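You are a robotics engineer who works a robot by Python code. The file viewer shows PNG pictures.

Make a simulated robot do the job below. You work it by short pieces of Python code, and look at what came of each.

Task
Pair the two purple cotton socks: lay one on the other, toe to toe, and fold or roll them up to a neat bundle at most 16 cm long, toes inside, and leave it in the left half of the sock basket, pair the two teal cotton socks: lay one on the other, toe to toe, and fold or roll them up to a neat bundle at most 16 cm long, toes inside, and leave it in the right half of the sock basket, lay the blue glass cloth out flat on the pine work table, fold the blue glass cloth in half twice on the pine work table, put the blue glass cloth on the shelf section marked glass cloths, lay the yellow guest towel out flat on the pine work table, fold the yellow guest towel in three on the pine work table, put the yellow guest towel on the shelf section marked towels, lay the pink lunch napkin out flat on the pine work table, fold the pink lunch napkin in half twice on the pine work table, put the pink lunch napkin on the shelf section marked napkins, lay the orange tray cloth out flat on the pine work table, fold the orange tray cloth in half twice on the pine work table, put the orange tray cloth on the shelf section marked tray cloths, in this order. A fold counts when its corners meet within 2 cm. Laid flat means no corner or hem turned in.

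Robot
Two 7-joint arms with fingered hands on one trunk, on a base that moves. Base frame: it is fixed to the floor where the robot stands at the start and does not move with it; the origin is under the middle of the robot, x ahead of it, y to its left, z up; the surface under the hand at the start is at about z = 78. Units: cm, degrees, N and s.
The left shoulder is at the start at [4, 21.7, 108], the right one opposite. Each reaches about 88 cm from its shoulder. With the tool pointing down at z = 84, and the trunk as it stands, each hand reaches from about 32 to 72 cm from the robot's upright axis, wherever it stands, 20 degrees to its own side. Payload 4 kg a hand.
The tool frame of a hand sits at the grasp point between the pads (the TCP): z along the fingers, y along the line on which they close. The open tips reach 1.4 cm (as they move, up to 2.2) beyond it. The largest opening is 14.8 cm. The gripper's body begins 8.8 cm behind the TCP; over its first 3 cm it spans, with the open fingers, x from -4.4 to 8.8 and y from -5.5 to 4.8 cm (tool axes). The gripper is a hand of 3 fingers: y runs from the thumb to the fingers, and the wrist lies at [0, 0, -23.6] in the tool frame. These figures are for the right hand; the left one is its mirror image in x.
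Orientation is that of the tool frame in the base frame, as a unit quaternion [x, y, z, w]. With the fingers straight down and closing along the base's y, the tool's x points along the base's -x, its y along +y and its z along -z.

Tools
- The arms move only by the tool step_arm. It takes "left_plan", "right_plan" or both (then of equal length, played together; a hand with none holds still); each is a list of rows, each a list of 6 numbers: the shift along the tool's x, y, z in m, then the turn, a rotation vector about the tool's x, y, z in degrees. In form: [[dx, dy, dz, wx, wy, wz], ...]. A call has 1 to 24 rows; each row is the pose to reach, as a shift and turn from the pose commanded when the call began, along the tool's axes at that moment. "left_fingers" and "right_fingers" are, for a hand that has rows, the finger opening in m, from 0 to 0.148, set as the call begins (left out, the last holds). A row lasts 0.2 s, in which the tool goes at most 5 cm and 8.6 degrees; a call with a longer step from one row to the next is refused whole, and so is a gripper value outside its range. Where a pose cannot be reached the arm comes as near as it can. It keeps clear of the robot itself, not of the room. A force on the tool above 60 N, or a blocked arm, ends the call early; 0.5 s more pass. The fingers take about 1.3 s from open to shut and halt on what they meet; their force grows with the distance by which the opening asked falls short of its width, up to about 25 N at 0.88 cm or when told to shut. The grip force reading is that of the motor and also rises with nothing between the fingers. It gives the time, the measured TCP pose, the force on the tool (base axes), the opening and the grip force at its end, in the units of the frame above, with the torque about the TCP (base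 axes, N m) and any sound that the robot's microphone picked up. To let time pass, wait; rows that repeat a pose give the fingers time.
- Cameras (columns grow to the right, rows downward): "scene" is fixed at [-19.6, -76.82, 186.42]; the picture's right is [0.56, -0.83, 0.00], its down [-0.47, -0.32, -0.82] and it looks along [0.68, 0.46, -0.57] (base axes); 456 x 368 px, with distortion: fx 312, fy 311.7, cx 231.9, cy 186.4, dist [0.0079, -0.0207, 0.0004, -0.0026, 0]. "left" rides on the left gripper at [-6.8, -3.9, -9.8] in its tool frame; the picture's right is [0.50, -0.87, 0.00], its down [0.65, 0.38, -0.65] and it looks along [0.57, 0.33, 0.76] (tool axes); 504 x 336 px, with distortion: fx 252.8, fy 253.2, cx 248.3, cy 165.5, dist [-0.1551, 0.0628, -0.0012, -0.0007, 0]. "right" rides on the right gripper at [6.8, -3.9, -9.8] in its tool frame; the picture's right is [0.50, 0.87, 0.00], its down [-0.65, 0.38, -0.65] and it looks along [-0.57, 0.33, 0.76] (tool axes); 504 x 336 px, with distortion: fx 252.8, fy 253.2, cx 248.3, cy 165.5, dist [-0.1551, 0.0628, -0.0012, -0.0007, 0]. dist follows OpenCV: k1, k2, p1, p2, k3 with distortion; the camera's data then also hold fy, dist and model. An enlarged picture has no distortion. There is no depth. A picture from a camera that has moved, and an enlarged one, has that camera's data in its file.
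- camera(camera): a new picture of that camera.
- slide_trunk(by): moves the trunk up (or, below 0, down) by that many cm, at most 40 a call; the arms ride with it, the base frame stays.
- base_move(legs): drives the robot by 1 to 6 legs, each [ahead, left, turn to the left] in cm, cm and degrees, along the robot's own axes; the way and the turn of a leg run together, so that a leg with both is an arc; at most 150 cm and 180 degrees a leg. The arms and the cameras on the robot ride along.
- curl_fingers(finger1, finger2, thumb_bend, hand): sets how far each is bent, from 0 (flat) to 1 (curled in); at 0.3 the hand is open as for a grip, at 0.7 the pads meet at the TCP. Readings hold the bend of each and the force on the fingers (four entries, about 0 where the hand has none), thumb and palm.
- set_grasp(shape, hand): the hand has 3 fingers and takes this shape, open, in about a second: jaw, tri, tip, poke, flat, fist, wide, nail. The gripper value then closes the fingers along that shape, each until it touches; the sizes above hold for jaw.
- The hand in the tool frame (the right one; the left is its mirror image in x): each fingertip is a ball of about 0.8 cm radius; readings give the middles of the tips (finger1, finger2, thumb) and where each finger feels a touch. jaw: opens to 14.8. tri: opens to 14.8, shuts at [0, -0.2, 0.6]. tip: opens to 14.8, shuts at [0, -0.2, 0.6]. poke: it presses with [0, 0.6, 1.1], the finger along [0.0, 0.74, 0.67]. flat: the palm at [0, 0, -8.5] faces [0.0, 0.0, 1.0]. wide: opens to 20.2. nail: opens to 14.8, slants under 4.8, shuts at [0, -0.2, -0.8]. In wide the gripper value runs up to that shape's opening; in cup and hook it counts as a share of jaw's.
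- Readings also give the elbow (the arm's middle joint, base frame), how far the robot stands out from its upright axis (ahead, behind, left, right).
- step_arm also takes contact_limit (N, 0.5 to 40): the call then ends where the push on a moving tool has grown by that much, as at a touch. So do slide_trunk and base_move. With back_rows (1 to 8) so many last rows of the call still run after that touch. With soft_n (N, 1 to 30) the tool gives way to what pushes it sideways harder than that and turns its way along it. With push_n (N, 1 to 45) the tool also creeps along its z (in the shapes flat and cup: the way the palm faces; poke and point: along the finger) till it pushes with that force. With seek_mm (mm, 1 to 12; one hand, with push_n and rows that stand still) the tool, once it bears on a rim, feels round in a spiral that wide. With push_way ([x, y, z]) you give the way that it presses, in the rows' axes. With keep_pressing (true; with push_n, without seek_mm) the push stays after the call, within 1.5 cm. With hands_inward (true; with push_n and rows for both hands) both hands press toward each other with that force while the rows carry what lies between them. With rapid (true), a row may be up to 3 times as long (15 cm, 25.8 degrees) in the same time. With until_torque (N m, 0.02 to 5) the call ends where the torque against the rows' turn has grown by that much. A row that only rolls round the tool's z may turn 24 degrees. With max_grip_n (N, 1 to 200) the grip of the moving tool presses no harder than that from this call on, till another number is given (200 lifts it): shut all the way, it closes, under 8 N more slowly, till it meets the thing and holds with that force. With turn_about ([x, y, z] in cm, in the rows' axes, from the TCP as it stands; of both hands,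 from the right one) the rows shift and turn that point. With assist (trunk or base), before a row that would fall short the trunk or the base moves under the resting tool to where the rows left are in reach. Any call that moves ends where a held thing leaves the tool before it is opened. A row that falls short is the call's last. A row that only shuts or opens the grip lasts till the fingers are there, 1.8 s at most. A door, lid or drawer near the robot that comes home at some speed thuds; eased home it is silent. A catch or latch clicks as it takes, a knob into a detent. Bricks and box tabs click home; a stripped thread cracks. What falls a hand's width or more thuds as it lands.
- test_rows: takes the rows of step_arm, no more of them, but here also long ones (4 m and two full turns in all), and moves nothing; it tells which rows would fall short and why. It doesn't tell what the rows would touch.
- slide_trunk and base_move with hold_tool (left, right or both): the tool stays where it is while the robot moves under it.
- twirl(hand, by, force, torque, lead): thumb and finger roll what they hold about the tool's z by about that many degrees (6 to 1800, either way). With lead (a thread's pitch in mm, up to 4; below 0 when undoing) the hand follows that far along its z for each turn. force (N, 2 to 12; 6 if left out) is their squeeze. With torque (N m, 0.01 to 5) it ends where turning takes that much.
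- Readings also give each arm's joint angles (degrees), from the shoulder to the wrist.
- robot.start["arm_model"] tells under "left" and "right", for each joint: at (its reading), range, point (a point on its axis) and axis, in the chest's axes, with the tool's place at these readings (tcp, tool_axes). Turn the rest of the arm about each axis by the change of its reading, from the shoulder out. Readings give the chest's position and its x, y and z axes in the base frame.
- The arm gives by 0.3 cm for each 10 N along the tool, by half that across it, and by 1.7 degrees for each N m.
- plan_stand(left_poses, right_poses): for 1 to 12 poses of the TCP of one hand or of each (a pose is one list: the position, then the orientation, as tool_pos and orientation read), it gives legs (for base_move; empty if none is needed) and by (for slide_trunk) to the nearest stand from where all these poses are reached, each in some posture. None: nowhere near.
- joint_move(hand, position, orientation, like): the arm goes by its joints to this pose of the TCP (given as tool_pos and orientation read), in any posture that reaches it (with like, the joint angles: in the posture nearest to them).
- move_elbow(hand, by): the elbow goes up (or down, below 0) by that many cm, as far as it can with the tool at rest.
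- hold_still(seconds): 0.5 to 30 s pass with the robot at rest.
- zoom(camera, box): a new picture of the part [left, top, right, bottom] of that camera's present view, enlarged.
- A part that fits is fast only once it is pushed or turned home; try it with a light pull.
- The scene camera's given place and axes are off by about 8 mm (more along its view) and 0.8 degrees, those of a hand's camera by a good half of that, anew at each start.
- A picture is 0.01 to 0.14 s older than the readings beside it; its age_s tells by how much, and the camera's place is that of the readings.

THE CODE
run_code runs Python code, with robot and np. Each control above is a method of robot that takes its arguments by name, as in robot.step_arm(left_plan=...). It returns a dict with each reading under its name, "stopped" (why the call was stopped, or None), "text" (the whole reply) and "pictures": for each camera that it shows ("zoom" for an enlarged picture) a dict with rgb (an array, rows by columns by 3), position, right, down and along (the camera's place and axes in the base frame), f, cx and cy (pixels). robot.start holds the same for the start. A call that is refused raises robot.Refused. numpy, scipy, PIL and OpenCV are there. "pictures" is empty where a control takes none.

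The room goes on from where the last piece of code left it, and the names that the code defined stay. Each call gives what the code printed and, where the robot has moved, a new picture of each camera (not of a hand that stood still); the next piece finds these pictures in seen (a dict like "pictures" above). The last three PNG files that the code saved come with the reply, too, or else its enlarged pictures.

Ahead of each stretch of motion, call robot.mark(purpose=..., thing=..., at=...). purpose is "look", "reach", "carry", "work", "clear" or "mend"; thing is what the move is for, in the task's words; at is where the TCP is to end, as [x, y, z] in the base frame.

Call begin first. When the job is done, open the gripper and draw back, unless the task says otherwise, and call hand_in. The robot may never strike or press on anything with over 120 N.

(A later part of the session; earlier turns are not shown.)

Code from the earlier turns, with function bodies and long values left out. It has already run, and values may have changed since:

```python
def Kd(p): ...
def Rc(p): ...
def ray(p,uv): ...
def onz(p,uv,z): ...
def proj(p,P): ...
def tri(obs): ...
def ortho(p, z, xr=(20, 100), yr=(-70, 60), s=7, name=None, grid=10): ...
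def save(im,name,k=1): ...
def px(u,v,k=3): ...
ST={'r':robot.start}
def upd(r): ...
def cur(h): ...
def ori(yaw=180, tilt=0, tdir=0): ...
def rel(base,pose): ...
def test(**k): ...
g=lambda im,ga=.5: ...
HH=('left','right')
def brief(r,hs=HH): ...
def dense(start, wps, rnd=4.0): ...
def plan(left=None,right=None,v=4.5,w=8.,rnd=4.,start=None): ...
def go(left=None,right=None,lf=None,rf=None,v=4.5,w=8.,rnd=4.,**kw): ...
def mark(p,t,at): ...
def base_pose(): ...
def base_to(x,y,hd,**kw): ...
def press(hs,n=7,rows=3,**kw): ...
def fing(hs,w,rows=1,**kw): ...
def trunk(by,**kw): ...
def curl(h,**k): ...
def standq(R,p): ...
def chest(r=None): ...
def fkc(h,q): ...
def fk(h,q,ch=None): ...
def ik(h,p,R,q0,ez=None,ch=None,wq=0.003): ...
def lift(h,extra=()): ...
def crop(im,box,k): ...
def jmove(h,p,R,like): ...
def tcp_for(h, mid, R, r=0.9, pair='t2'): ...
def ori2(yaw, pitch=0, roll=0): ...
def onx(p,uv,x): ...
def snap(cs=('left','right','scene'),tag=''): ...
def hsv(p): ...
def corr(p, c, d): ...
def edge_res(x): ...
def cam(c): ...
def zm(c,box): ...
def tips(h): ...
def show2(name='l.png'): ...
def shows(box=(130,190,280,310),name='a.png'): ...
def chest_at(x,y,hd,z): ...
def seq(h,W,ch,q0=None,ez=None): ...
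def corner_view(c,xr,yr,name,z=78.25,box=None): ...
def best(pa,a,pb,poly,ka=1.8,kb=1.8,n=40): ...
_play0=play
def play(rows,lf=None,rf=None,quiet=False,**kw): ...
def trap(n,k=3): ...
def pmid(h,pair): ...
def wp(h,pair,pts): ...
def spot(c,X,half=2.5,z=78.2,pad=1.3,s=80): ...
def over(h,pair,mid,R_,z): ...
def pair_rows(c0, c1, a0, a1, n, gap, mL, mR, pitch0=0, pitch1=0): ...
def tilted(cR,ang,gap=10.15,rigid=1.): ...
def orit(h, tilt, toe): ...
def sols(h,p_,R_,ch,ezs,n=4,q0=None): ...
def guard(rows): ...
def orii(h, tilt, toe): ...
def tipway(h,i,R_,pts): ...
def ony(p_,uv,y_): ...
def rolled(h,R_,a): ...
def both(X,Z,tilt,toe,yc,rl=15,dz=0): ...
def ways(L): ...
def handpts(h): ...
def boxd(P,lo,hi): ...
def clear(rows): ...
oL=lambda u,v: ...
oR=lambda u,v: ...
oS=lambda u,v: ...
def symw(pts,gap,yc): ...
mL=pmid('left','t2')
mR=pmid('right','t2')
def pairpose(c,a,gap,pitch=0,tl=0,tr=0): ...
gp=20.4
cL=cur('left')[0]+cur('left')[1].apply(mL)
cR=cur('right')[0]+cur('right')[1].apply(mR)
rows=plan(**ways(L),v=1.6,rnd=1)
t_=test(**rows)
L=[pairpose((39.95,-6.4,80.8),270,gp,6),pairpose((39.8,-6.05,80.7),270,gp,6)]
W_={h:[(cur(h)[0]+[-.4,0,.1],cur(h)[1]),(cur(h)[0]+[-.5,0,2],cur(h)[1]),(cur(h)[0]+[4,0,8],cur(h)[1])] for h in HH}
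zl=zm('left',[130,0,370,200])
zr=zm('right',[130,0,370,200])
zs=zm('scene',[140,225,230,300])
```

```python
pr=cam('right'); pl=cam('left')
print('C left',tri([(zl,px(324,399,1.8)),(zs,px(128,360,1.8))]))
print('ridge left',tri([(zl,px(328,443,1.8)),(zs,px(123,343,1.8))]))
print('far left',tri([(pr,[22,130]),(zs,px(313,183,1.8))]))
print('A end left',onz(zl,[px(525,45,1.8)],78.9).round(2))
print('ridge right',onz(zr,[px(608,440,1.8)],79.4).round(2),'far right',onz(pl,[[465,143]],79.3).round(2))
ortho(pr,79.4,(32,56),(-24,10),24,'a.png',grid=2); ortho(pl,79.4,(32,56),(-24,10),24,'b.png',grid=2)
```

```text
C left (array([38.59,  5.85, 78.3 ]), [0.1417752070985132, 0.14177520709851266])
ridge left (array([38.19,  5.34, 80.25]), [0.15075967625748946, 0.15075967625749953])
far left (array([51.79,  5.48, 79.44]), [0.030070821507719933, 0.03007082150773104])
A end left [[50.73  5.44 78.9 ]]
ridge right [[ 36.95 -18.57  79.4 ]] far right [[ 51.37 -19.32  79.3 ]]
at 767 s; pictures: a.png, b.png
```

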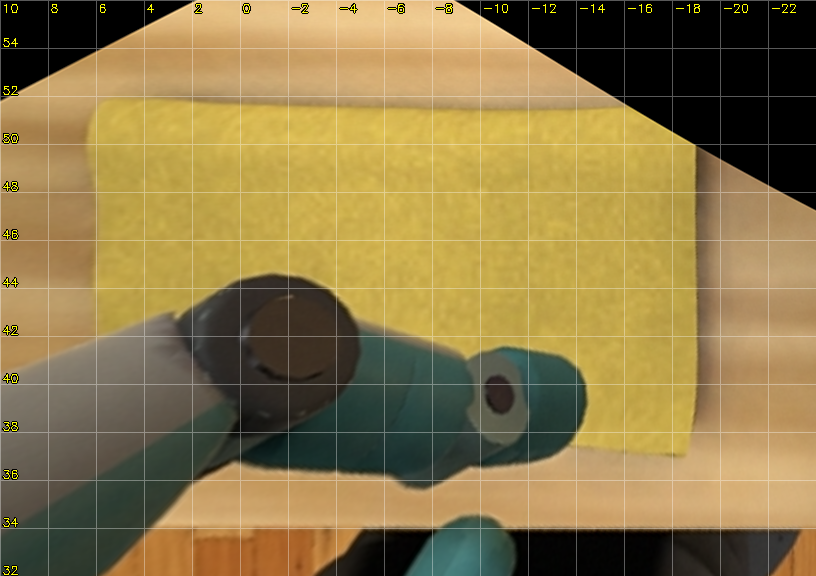

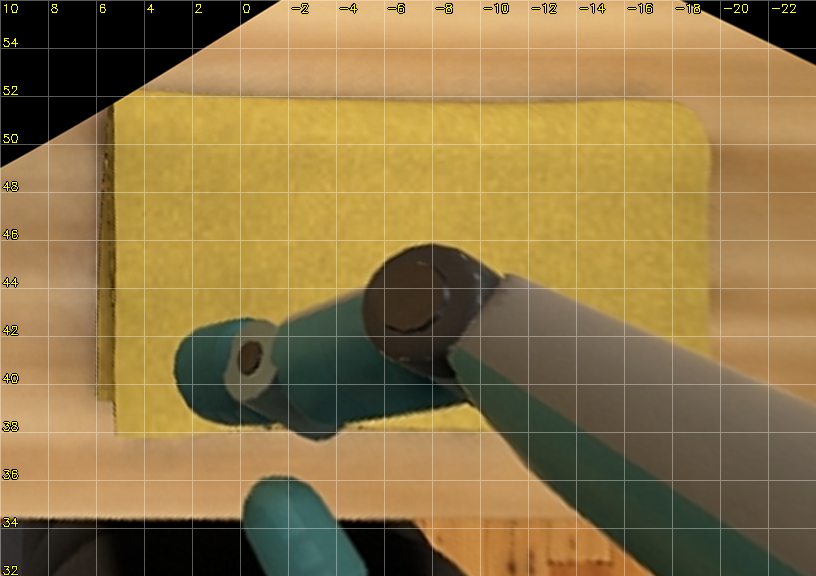

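```python
R1=ori2(150,-3); R2=ori2(210,-3)
Wl=[(np.array([47.6,3.2,83]),R1),(np.array([47.6,3.2,81.3]),R1)]; Wr=[(np.array([47.6,-16.4,83]),R2),(np.array([47.6,-16.4,81.3]),R2)]
mark('reach','yellow guest towel',Wr[-1][0])
r=go(left=Wl,right=Wr,v=2.5,rnd=1)
r=press(['left','right'],3,rows=5)
for h in HH: print(tips(h).round(2))
mark('work','yellow guest towel',cur('right')[0]+[-8.2,0,0])
r=play({h:[(cur(h)[0]+[-8.2*s,0,0],cur(h)[1]) for s in trap(10,2)] for h in HH},push_n=3)
zl=zm('left',[130,0,370,200]); zr=zm('right',[130,0,370,200]); save(g(zl['rgb'],.7),'b.png',1.8); save(g(zr['rgb'],.7),'c.png',1.8)
```

```text
L p [47.66, 3.26, 81.32] F [-0.3, 0.3, -0.3] w 6.22 g 0.0 q [80, 27, -93, 105, -130, 103, 16] el [40, 30, 108]
R p [47.53, -16.56, 81.44] F [-0.3, -0.4, -0.4] w 6.23 g 0.0 q [92, 27, -111, 107, -115, 84, 25] el [41, -42, 115]
L p [47.58, 3.28, 80.79] F [-0.4, -0.4, 1.4] w 6.22 g 0.1 q [79, 27, -93, 105, -131, 102, 16] el [40, 30, 108]
R p [47.6, -16.48, 80.81] F [0.4, 0.0, -0.9] w 6.23 g 0.0 q [92, 27, -112, 106, -116, 83, 25] el [41, -41, 114]
[[47.54 10.84 80.17]
 [44.08  1.25 80.34]
 [47.62  3.24 80.59]]
[[ 47.59 -24.07  80.13]
 [ 43.94 -14.41  80.41]
 [ 47.68 -16.43  80.58]]
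L p [39.41, 3.39, 80.38] F [0.4, 0.6, 0.9] w 6.22 g 0.0 q [76, 30, -94, 122, -136, 105, 30] el [39, 31, 106]
R p [39.26, -16.45, 80.53] F [0.9, 0.0, 1.9] w 6.23 g 0.1 q [90, 29, -112, 124, -124, 85, 41] el [40, -43, 114]
at 773 s; pictures: scene, right, left, b.png, c.png
```

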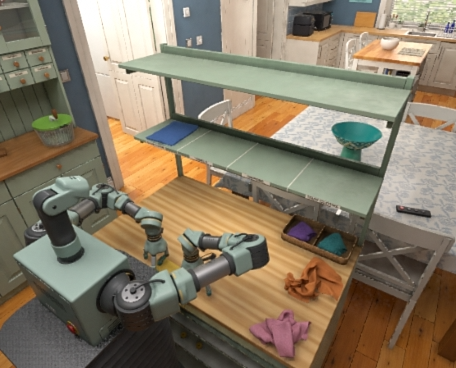

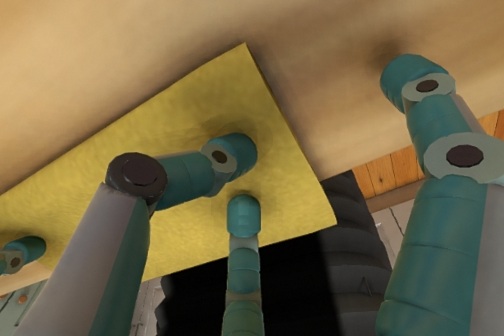

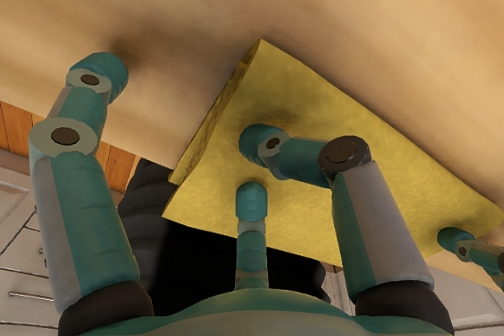

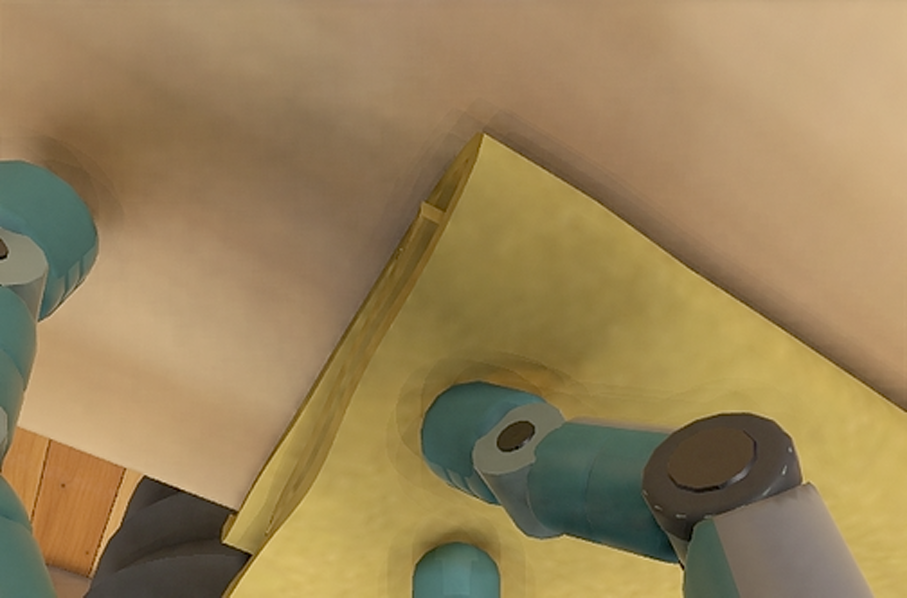

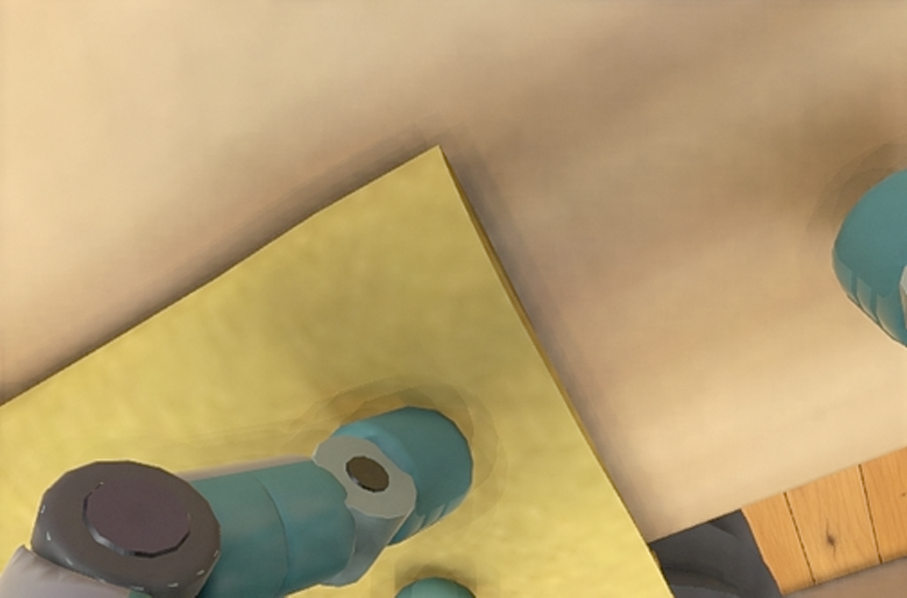

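```python
pl=cam('left'); pr=cam('right'); zl=zm('left',[130,20,330,250]); save(g(zl['rgb'],.6),'a.png',1.8)
print('ridge left',onz(pl,[[162,215]],79.8).round(2),'C left',onz(pl,[[168,180]],78.2).round(2),'far left',onz(pl,[[262,37]],79.3).round(2))
print('ridge right',onz(pr,[[337,224]],79.8).round(2),'far right',onz(pr,[[245,42]],79.3).round(2))
print('table edge',onz(pl,[[10,106],[170,171]],78).round(2),onz(pr,[[322,179],[420,155]],78).round(2))
```

```text
ridge left [[30.21  5.3  79.8 ]] C left [[32.36  5.88 78.2 ]] far left [[44.37  5.37 79.3 ]]
ridge right [[ 29.94 -18.52  79.8 ]] far right [[ 43.51 -18.85  79.3 ]]
table edge [[33.24 16.62 78.  ]
 [33.13  6.02 78.  ]] [[ 32.99 -18.8   78.  ]
 [ 31.58 -25.34  78.  ]]
at 773 s; pictures: a.png
```

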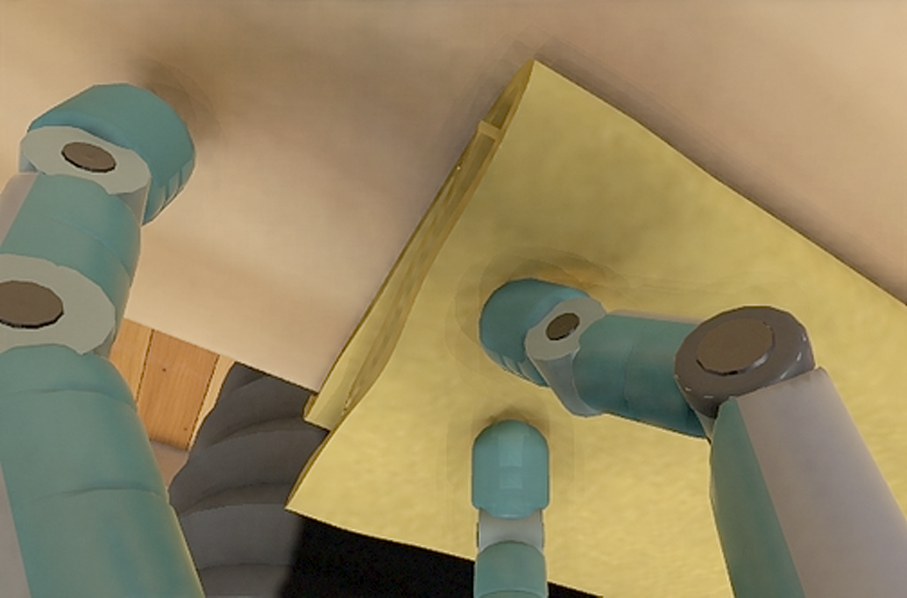

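```python
zs=zm('scene',[130,245,190,295]); save(g(zs['rgb'],.8),'a.png',1.8)
zr=zm('right',[0,190,200,336]); save(g(zr['rgb'],.6),'b.png',1.8)
```

```text
at 773 s; pictures: a.png, b.png
```

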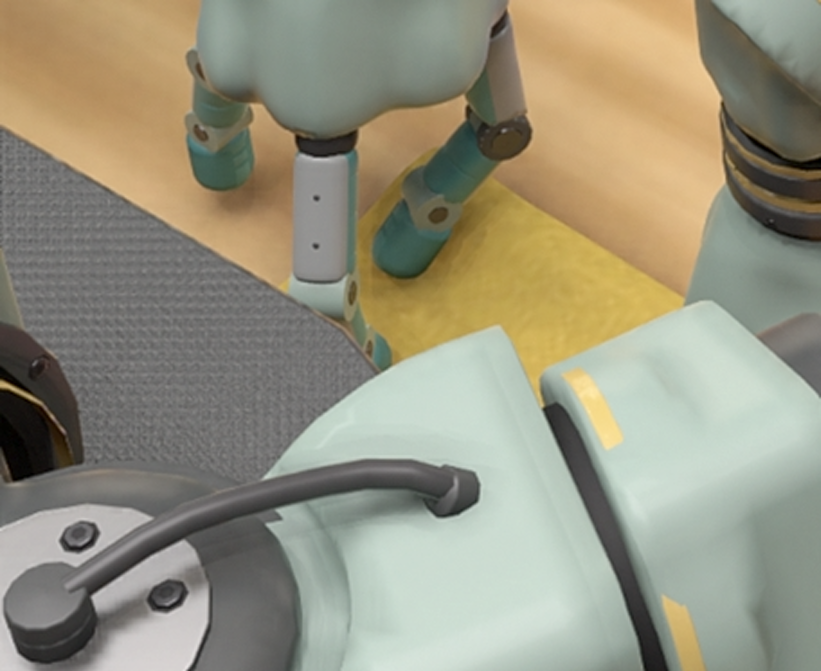

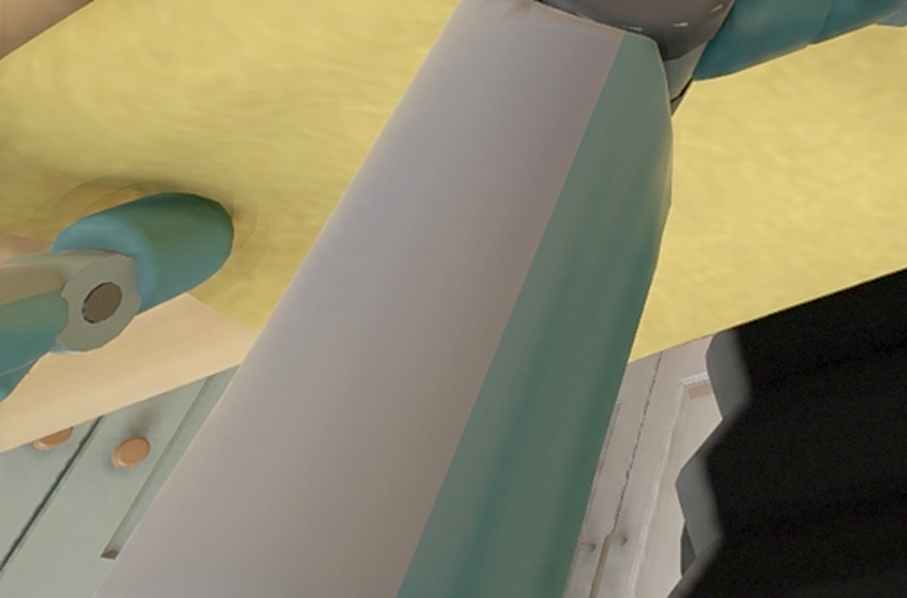

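```python
mark('mend','yellow guest towel',cur('right')[0]+[2,0,0])
r=play({h:[(np.r_[cur(h)[0][:2]+[2*s,0],80.62 if h=='left' else 80.7],cur(h)[1]) for s in (.05,.3,.65,.9,1)] for h in HH})
pl=cam('left'); pr=cam('right'); save(g(pl['rgb'],.6),'a.png',1.8); save(g(pr['rgb'],.7),'b.png',1.8)
```

```text
L p [41.41, 3.26, 80.56] F [-0.8, -0.2, 0.8] w 6.18 g 0.1 q [77, 29, -94, 118, -134, 104, 27] el [39, 31, 107]
R p [41.18, -16.47, 80.48] F [-0.5, -0.9, 1.0] w 6.18 g 0.1 q [91, 29, -112, 120, -122, 84, 37] el [40, -43, 114]
at 774 s; pictures: scene, right, left, a.png, b.png
```

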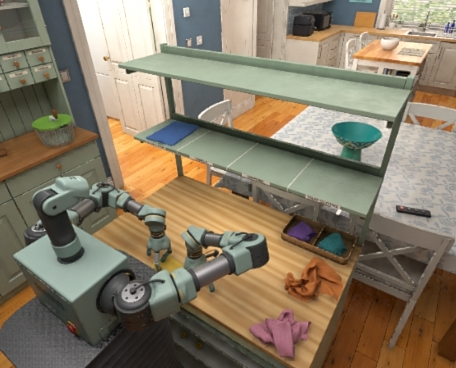

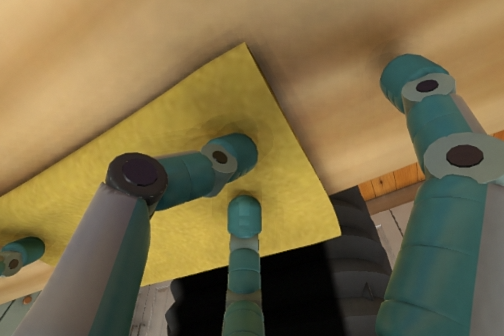

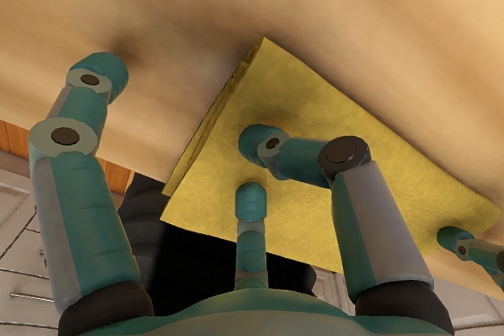

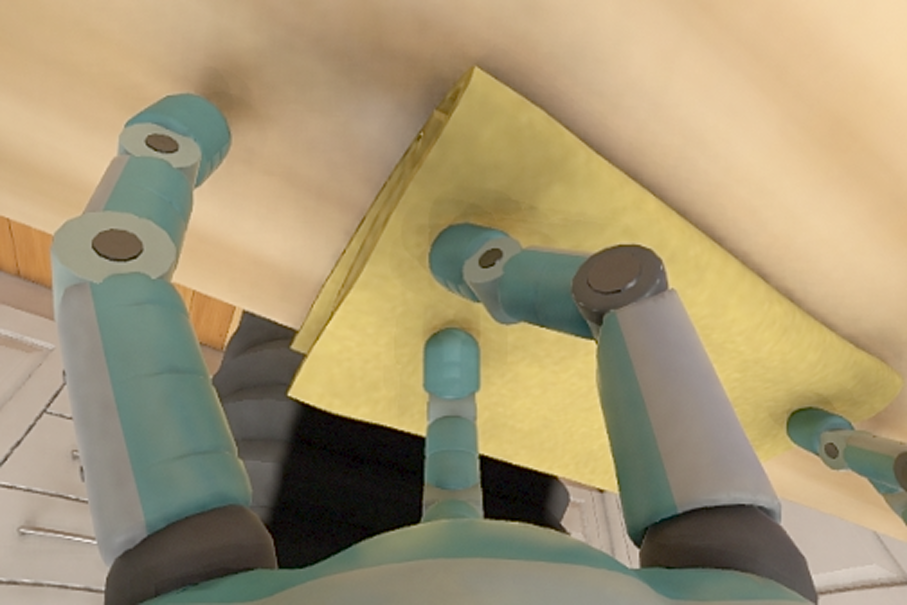

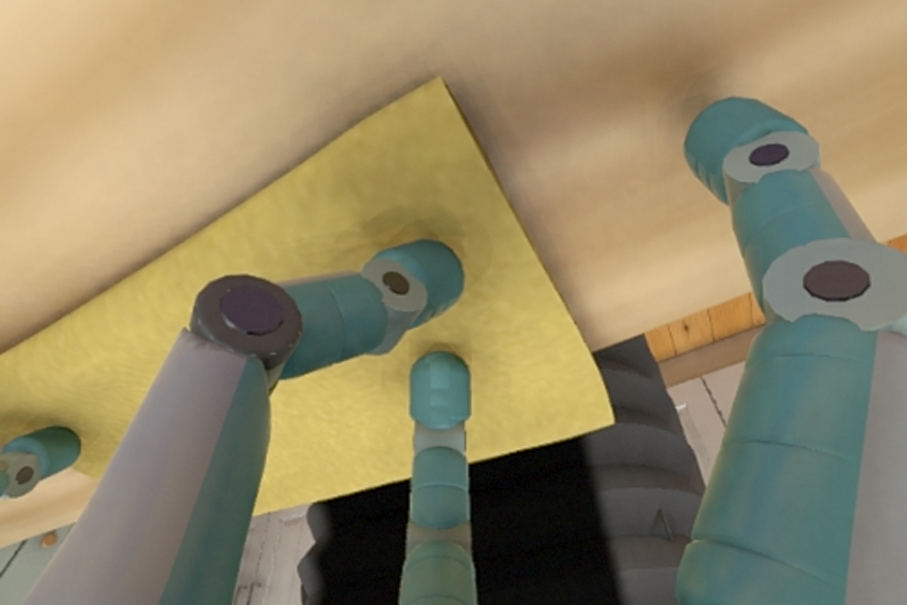

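```python
zl=zm('left',[135,150,225,240]); save(g(zl['rgb'],.6),'a.png',1.8)
for z_ in (79.3,79.8,80.3): print('ridge left',onz(pl,[[160,220]],z_).round(2),'ridge right',onz(pr,[[341,235]],z_).round(2))
print('C left',onz(pl,[[161,193]],78.2).round(2),'far left',onz(pl,[[264,36]],79.3).round(2),'far right',onz(pr,[[245,42]],79.3).round(2))
```

```text
ridge left [[30.1  5.2 79.3]] ridge right [[ 29.   -18.41  79.3 ]]
ridge left [[30.94  5.29 79.8 ]] ridge right [[ 29.92 -18.51  79.8 ]]
ridge left [[31.78  5.39 80.3 ]] ridge right [[ 30.84 -18.6   80.3 ]]
C left [[32.18  5.98 78.2 ]] far left [[46.39  5.36 79.3 ]] far right [[ 45.45 -18.97  79.3 ]]
at 774 s; pictures: a.png
```

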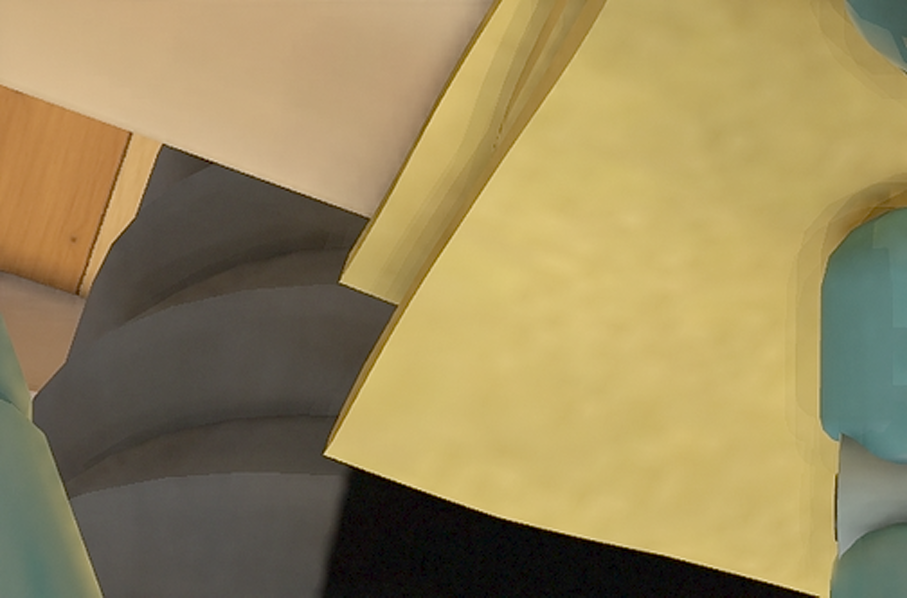

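```python
mark('work','yellow guest towel',cur('right')[0]+[-2.4,0,0])
r=play({h:[(cur(h)[0]+[-2.4*s,0,-.1],cur(h)[1]) for s in (0,.1,.35,.65,.9,1)] for h in HH},push_n=3.5)
pl=cam('left'); save(g(pl['rgb'],.6),'a.png',1.8)
mark('clear','yellow guest towel',cur('right')[0]+[0,0,9])
r=go(**{h:[(cur(h)[0]+[0,0,1],cur(h)[1]),(cur(h)[0]+[1,0,9],cur(h)[1])] for h in HH},v=3)
print(ST['r']['chest position'])
```

```text
L p [38.97, 3.46, 80.23] F [0.6, -0.5, 2.8] w 6.18 g 0.0 q [76, 30, -94, 123, -136, 105, 31] el [39, 32, 106]
R p [38.89, -16.44, 80.35] F [1.0, 0.8, 2.4] w 6.18 g 0.0 q [90, 29, -112, 124, -125, 85, 42] el [40, -43, 113]
L p [39.11, 3.28, 82.33] F [-0.1, 1.4, 0.4] w 6.18 g 0.1 q [78, 30, -93, 124, -134, 106, 31] el [39, 31, 108]
R p [39.1, -16.42, 82.43] F [0.4, -1.2, 0.1] w 6.18 g 0.0 q [92, 30, -110, 125, -123, 87, 41] el [40, -43, 115]
STOPPED stopped in row 4 (right hand): the held thing left the tool; the commanded pose is now the measured one
[3.29, -6.06, 114.47]
at 777 s; pictures: scene, right, left, a.png
```

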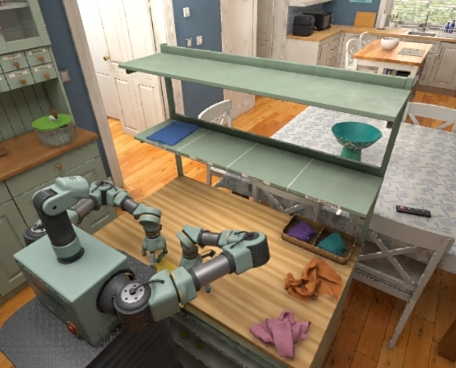

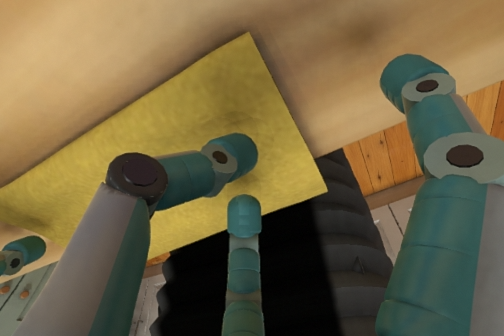

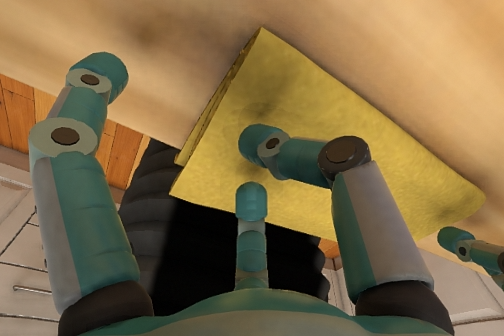

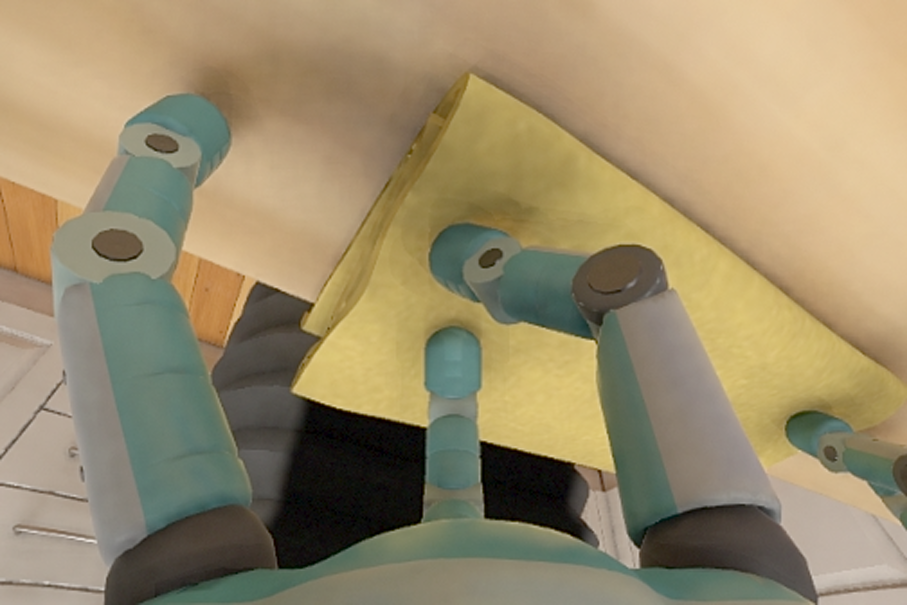

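```python
def both(X,Z,tilt,toe,yc,rl=15,dz=0,hg=5.6,m=None):
    out={}
    for h,s in (('left',1),('right',-1)):
        R_=rolled(h,orii(h,tilt,toe),rl); m_=pmid(h,'t1') if m is None else np.array(m)*[-s,1,1]
        out[h]=(np.array([X,yc+s*hg,Z+(dz if s>0 else 0)])-R_.apply(m_),R_)
    return out
MC=(.4,0,.45)
for bx in (-25,-30,-35,-40):
  for cz in (114.5,105):
    for toe in (32,42):
        ch=chest_at(bx,-6.4,0,cz); o=[]
        Wp=[both(X,77.5,70,toe,-6.5,hg=9.2,m=MC)['right'] for X in (24,28,32)]
        q=[60,25,-70,70,-130,40,40.]
        for p_,R_ in Wp:
            q,e,pts=ik('right',p_,R_,q,None,ch); o.append(round(e,1))
        print(bx,cz,toe,o,np.round(q).astype(int),pts[3].round(0))
```

```text
-25 114.5 32 [0.0, 0.0, 0.0] [  10   21  -24  103 -154   35   36] [-12. -40.  81.]
-25 114.5 42 [0.0, 0.0, 0.0] [  24   37  -49   97 -131   13   45] [ -7. -48.  88.]
-25 105 32 [0.9, 0.6, 0.2] [  13   13  -12  116 -161   62   25] [-10. -36.  71.]
-25 105 42 [0.0, 0.0, 0.0] [  26   39  -40  110 -143   32   52] [ -6. -49.  80.]
-30 114.5 32 [0.0, 0.0, 0.0] [  20   24  -33   93 -151   28   43] [-12. -41.  84.]
-30 114.5 42 [0.0, 0.0, 0.0] [  39   38  -66   86 -121    2   51] [ -6. -48.  92.]
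-30 105 32 [0.5, 0.1, 0.0] [  20   13  -13  106 -158   59   24] [-11. -35.  73.]
-30 105 42 [0.0, 0.0, 0.0] [  35   38  -47  100 -133   27   49] [ -7. -49.  82.]
-35 114.5 32 [0.0, 0.0, 0.0] [  31   25  -43   81 -144   20   47] [-12. -42.  87.]
-35 114.5 42 [0.0, 0.0, 0.0] [ 35  27 -46  72 -86  21  -6] [-10. -43.  89.]
-35 105 32 [0.0, 0.0, 0.0] [  29   17  -22   94 -152   49   30] [-12. -38.  76.]
-35 105 42 [0.0, 0.0, 0.0] [  45   36  -54   87 -116   21   39] [ -8. -47.  84.]
-40 114.5 32 [0.0, 0.0, 0.0] [  44   25  -58   66 -127    9   47] [-11. -41.  91.]
-40 114.5 42 [0.0, 0.0, 0.0] [  64   27 -102   55 -123  -23   92] [ -6. -42.  99.]
-40 105 32 [0.0, 0.0, 0.0] [  44   26  -46   81 -144   30   51] [-11. -42.  82.]
-40 105 42 [0.0, 0.0, 0.0] [ 49  29 -52  72 -96  24  13] [-10. -44.  85.]
at 777 s; pictures: none, as the robot has not moved
```

```python
mark('reach','yellow guest towel',[24,-15.7,77.5])
r=go(**{h:[(cur(h)[0]+[0,0,3.5],cur(h)[1])] for h in HH},v=3)
base_to(-27,-6.5,0)
P_=both(23.5,77.8,70,38,-6.5,hg=9.2,m=MC)
rows=plan(**ways([P_]),v=4,w=8); print(len(rows['left'])); clear(rows)
t_=test(**rows)
if 'every row' in t_['text']:
    r=play(rows,lf=6,rf=6)
zs=zm('scene',[135,240,225,310]); save(g(zs['rgb'],.8),'a.png',1.8)
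```

```text
L p [39.18, 3.31, 85.75] F [0.4, -0.8, 0.3] w 6.18 g 0.1 q [82, 30, -91, 125, -130, 109, 30] el [39, 31, 110]
R p [39.0, -16.32, 85.96] F [0.4, -0.2, 0.6] w 6.18 g 0.0 q [96, 30, -108, 127, -118, 89, 40] el [40, -44, 117]
base [-27.41, -6.21, -0.1] None
12
every row is in reach
left fingertips at the last pose, as now bent (base frame): [[22.1, 3.8, 70.8], [21.6, -0.8, 79.9], [23.2, 2.6, 78.3]]
right fingertips at the last pose, as now bent (base frame): [[22.3, -16.9, 70.7], [21.7, -12.2, 79.9], [23.4, -15.6, 78.2]]
L p [22.99, 2.65, 78.12] F [0.7, 0.2, 0.4] w 6.11 g 0.1 q [9, 35, -38, 112, -162, 25, 61] el [-16, 35, 85]
R p [23.19, -15.89, 78.13] F [-0.2, -0.1, -0.3] w 5.98 g 0.1 q [10, 37, -39, 112, -162, 24, 63] el [-16, -48, 85]
at 784 s; pictures: scene, right, left, a.png
```

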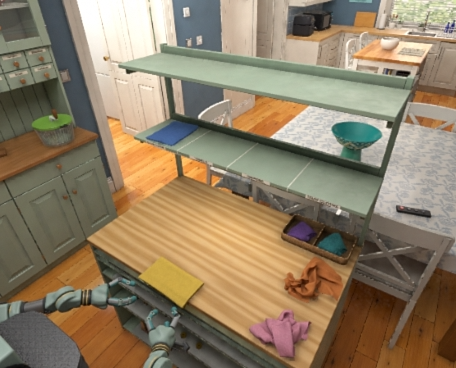

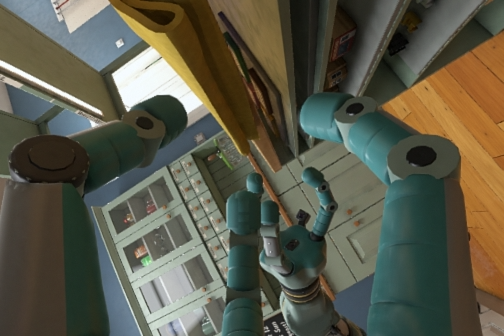

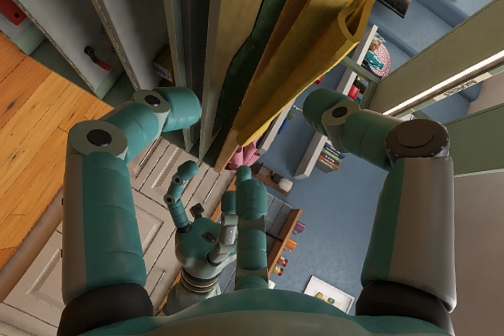

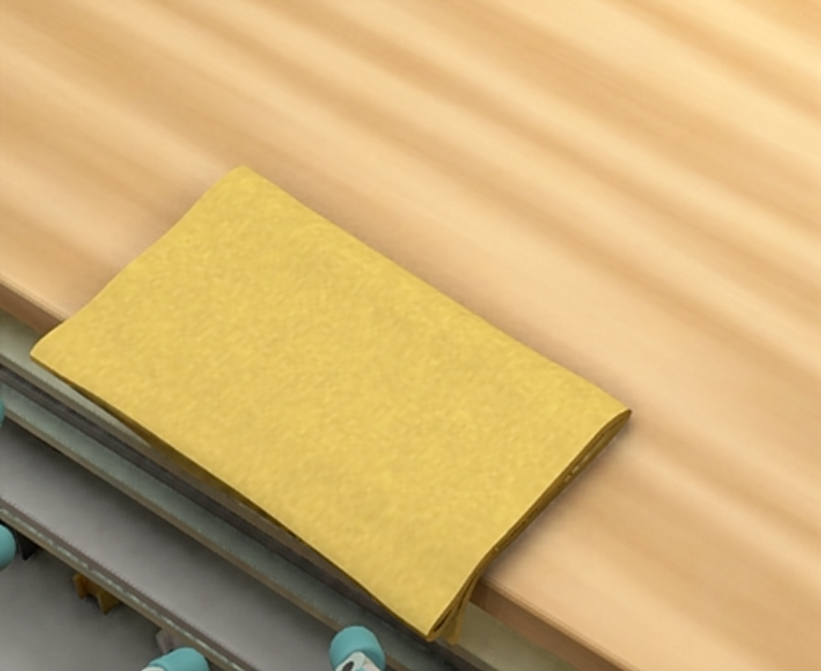

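```python
pl=cam('left'); pr=cam('right'); save(g(pl['rgb'],.5),'a.png',1.8); save(g(pr['rgb'],.5),'b.png',1.8)
zs=zm('scene',[168,275,208,312]); save(g(zs['rgb'],.6),'c.png',1.8)
```

```text
at 784 s; pictures: a.png, b.png, c.png
```

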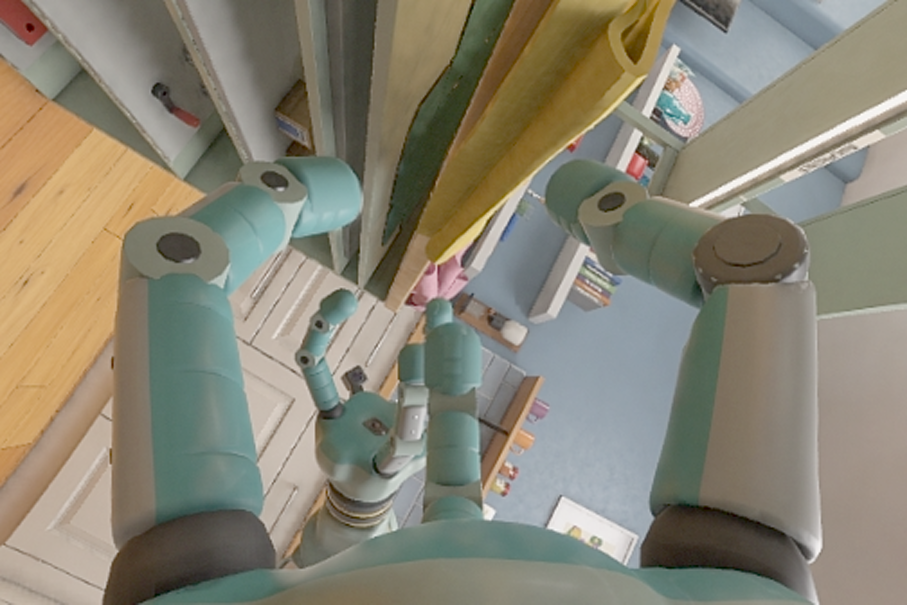

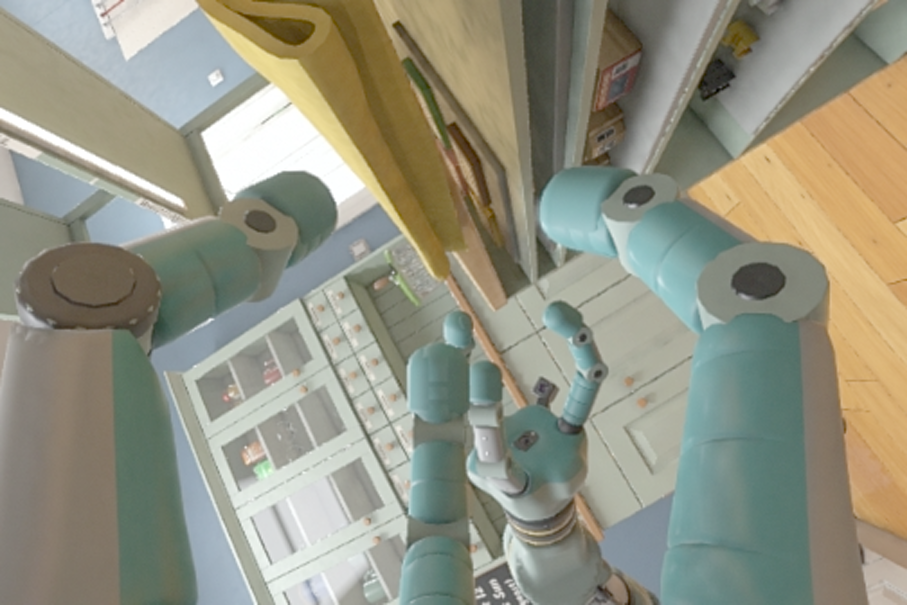

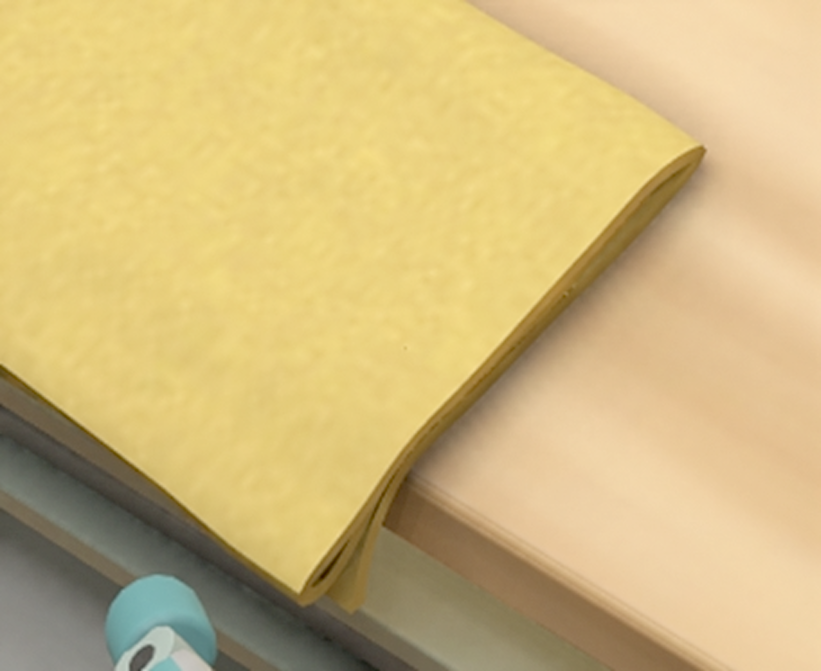

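```python
print('ridge right',tri([(zs,px(305,600,1.8)),(pr,px(313,50,1.8))]))
print('C right',ony(zs,[px(355,608,1.8)],-18.75).round(2), 'table edge',ony(zs,[px(410,480,1.8)],-18.75).round(2))
print('ridge left',tri([(pl,px(640,75,1.8)),(pr,px(443,277,1.8))]))
print('C left', ony(pr,[px(466,250,1.8)],5.9).round(2))
print('C right from left cam', ony(pl,[px(420,232,1.8)],-18.7).round(2),'ridge right',ony(pl,[px(432,260,1.8)],-18.6).round(2))
for h in HH: print(h,ST['r'][h+'_fingertips'],tips(h).round(1))
```

```text
ridge right (array([ 29.35, -18.66,  77.87]), [0.07998781562328874, 0.07998781562330509])
C right [ 30.7  -18.75  75.97] table edge [ 32.86 -18.75  77.94]
ridge left (array([29.98,  5.87, 79.7 ]), [0.19063251511430102, 0.19063251511429885])
C left [30.91  5.9  76.94]
C right from left cam [ 31.29 -18.7   76.05] ridge right [ 29.8  -18.6   77.99]
left [[-3.34, 1.85, 0.55], [3.3, 1.88, 0.59], [-0.02, -3.84, 0.57]] [[22.8  3.1 74.3]
 [21.6 -0.6 79.7]
 [25.9  4.4 79.9]]
right [[3.37, 1.87, 0.58], [-3.29, 1.84, 0.58], [0.0, -3.77, 0.56]] [[ 23.  -16.4  74.3]
 [ 21.9 -12.7  79.7]
 [ 26.1 -17.6  79.9]]
at 784 s; pictures: none, as the robot has not moved
```

```python
for h in HH: curl(h,finger1=.54,finger2=.42,thumb_bend=.42)
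L=[both(27,77.8,70,38,-6.5,hg=9.3,m=MC,dz=.4),both(32.3,77.9,70,38,-6.5,hg=9.3,m=MC,dz=.6),both(32.3,78.5,70,38,-6.5,hg=9.3,m=MC,dz=.2)]
rows=plan(**ways(L),v=1.8,rnd=.3); clear(rows); t_=test(**rows)
if 'every row' in t_['text']:
    mark('reach','yellow guest towel',L[-1]['right'][0]); r=_play0(rows)
    for h in HH: print(tips(h).round(1))
```

```text
left bend [0.53, 0.42, 0.43] tips [[-3.34, 1.85, 0.55], [5.02, 2.88, 0.64], [-0.02, -6.01, 0.55]] w 7.09 g 0.0 ff [0.0, 0.0, 0.1, 0.1, 0.0, 0.1] F [0.1, -0.5, 0.0] None
right bend [0.54, 0.43, 0.43] tips [[3.37, 1.87, 0.58], [-5.11, 2.9, 0.62], [0.02, -6.02, 0.57]] w 6.97 g 0.1 ff [0.0, 0.1, 0.0, 0.0, 0.0, 0.1] F [0.2, -0.3, 0.6] None
left table [5.0, 4.0, 3.2, 2.8, 2.4, 0.9, 0.6]
right table [4.9, 3.7, 2.8, 2.3, 2.3, 0.8, 0.6]
every row is in reach
left fingertips at the last pose, as now bent (base frame): [[31.7, 3.3, 75.4], [29.6, -2.1, 81.8], [36.3, 5.8, 82.2]]
right fingertips at the last pose, as now bent (base frame): [[31.7, -16.1, 75.2], [29.6, -10.9, 81.6], [36.3, -18.7, 82.0]]
L p [32.07, 2.74, 79.07] F [-1.0, 0.0, -0.7] w 7.1 g 0.1 q [22, 31, -39, 98, -142, 24, 44] el [-9, 33, 86]
R p [31.87, -15.82, 79.15] F [-0.2, 0.9, -0.2] w 6.98 g 0.1 q [23, 34, -42, 97, -142, 21, 48] el [-9, -46, 86]
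[[31.8  3.2 75.3]
 [29.6 -2.2 81.6]
 [36.4  5.8 82. ]]
[[ 31.7 -16.3  75.3]
 [ 29.5 -11.   81.6]
 [ 36.2 -18.8  82.1]]
at 788 s; pictures: scene, right, left
```

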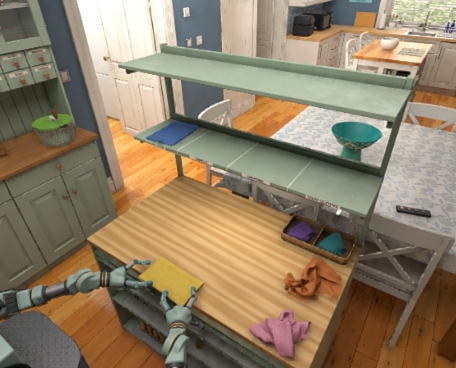

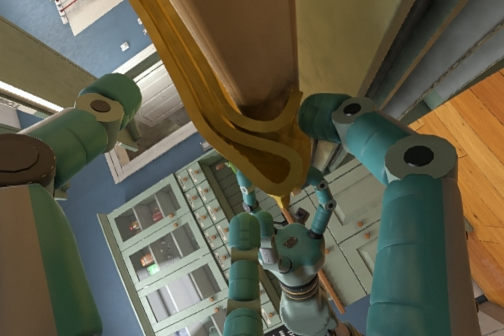

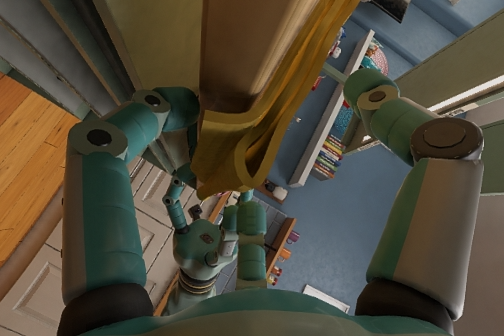

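```python
pl=cam('left'); pr=cam('right')
zl=zm('left',[130,50,330,230]); zr=zm('right',[190,50,390,230]); save(g(zl['rgb'],.45),'a.png',1.8); save(g(zr['rgb'],.45),'b.png',1.8)
for uv in [(298,92),(285,120),(262,126),(240,108),(298,165),(240,140)]: print('R',uv,ony(pr,[uv],-18.7).round(1))
for uv in [(203,113),(235,118),(250,95),(243,185)]: print('L',uv,ony(pl,[uv],5.7).round(1))
zs=zm('scene',[168,275,208,312]); save(g(zs['rgb'],.6),'c.png',1.8)
```

```text
R (298, 92) [ 32.1 -18.7  76. ]
R (285, 120) [ 31.4 -18.7  77. ]
R (262, 126) [ 31.6 -18.7  77.8]
R (240, 108) [ 32.7 -18.7  78.1]
R (298, 165) [ 29.7 -18.7  77.4]
R (240, 140) [ 31.6 -18.7  78.7]
L (203, 113) [31.5  5.7 76.7]
L (235, 118) [32.1  5.7 77.8]
L (250, 95) [33.3  5.7 77.8]
L (243, 185) [29.9  5.7 79.4]
at 788 s; pictures: a.png, b.png, c.png
```

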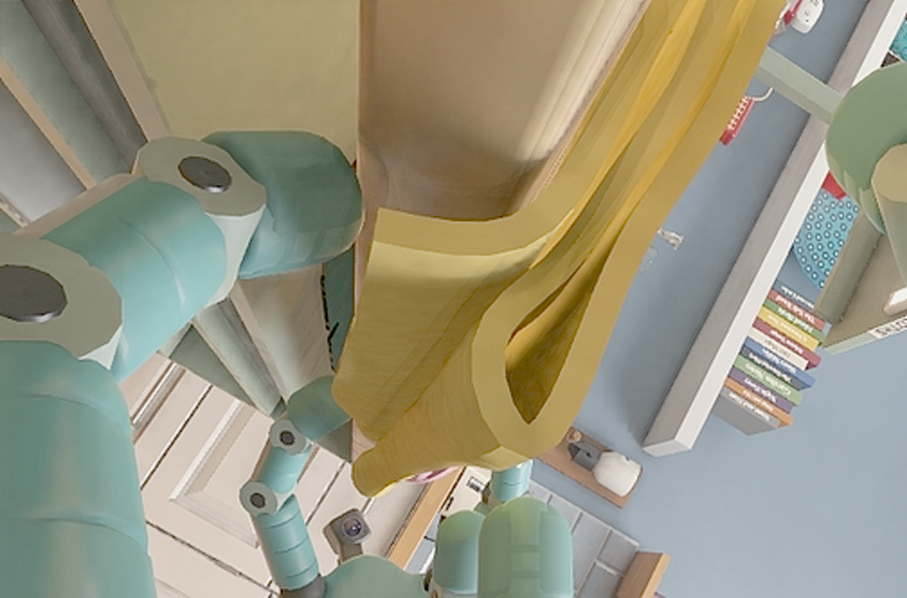

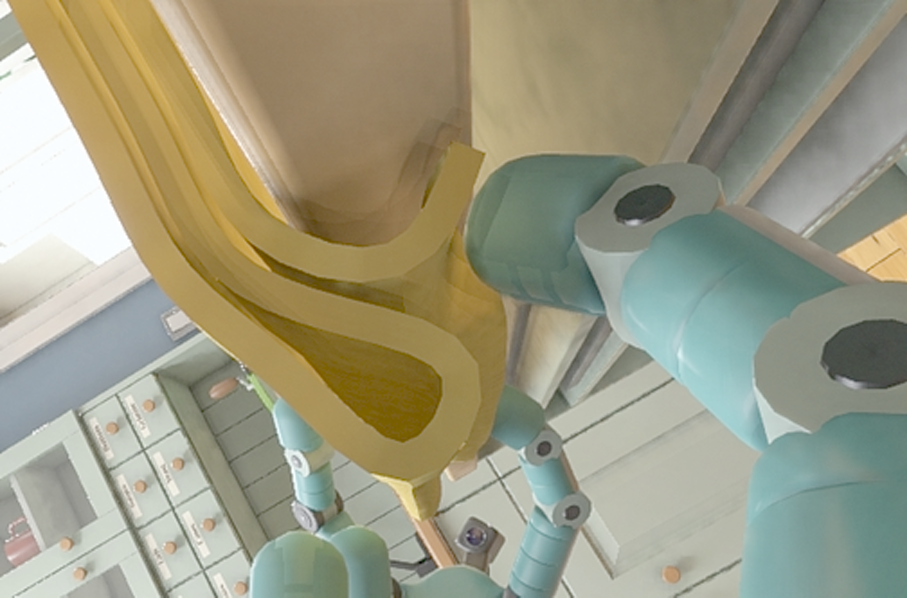

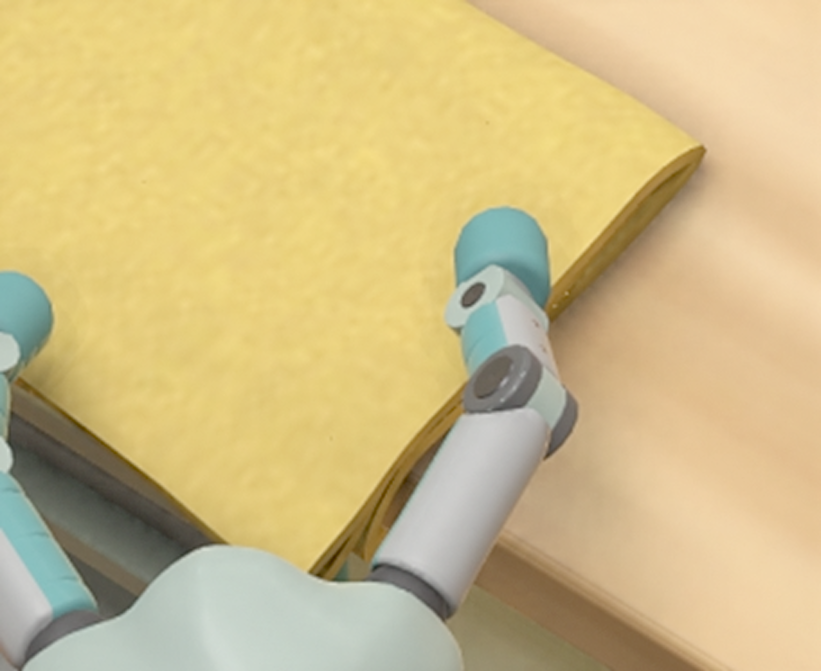

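```python
mark('mend','yellow guest towel',cur('right')[0]+[-1.2,1,-2])
for h in HH: curl(h,finger2=.32)
P0_={h:cur(h) for h in HH}; sg={'left':-1,'right':1}
r=_play0({h:[(P0_[h][0]+[-.1,sg[h]*a,c],P0_[h][1]) for a,c in ((.1,-.6),(.8,-1.2),(1.3,-1.7))] for h in HH})
dwn=cur('right')[1].inv().apply([0,0,-1.]); print(dwn,cur('left')[1].inv().apply([0,0,-1.]))
for h in HH: print(tips(h).round(1))
r=_play0({h:[(cur(h)[0]+[0,0,-c],cur(h)[1]) for c in (.2,.4,.55,.55)] for h in HH})
for h in HH: print(tips(h).round(2))
```

```text
left bend [0.53, 0.33, 0.43] tips [[-3.34, 1.85, 0.55], [6.59, 3.71, 0.71], [-0.02, -6.01, 0.55]] w 7.1 g 0.1 ff [0.0, 0.0, 0.0, 0.0, 0.0, 0.1] F [-0.3, -0.3, 0.4] None
right bend [0.54, 0.33, 0.43] tips [[3.37, 1.87, 0.58], [-6.58, 3.87, 0.62], [0.02, -6.02, 0.57]] w 6.98 g 0.0 ff [0.0, 0.0, 0.0, 0.0, 0.0, 0.0] F [0.3, -0.2, 0.2] None
L p [31.89, 1.6, 77.4] F [-0.4, 0.5, -1.1] w 7.1 g 0.0 q [21, 29, -39, 95, -142, 22, 43] el [-9, 31, 84]
R p [31.86, -14.5, 77.45] F [-0.3, -0.3, 1.0] w 7.04 g 0.1 q [22, 31, -42, 95, -142, 20, 47] el [-9, -45, 86]
[0.81 0.52 0.26] [-0.81  0.52  0.27]
[[31.7  2.1 73.6]
 [28.7 -4.7 80.7]
 [36.2  4.6 80.3]]
[[ 31.7 -15.   73.6]
 [ 28.6  -8.2  80.8]
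 [ 36.2 -17.5  80.4]]
L p [31.72, 1.61, 77.04] F [0.6, 0.7, 0.5] w 7.13 g 0.1 q [21, 29, -40, 94, -141, 21, 43] el [-9, 31, 85]
R p [31.86, -14.44, 76.84] F [-1.5, -0.8, 1.9] w 7.07 g 0.0 q [22, 31, -43, 94, -141, 18, 47] el [-9, -45, 85]
[[31.49  2.1  73.22]
 [28.49 -4.74 80.35]
 [36.15  4.65 80.  ]]
[[ 31.67 -14.92  72.98]
 [ 28.59  -8.14  80.19]
 [ 36.19 -17.52  79.92]]
at 793 s; pictures: scene, right, left
```

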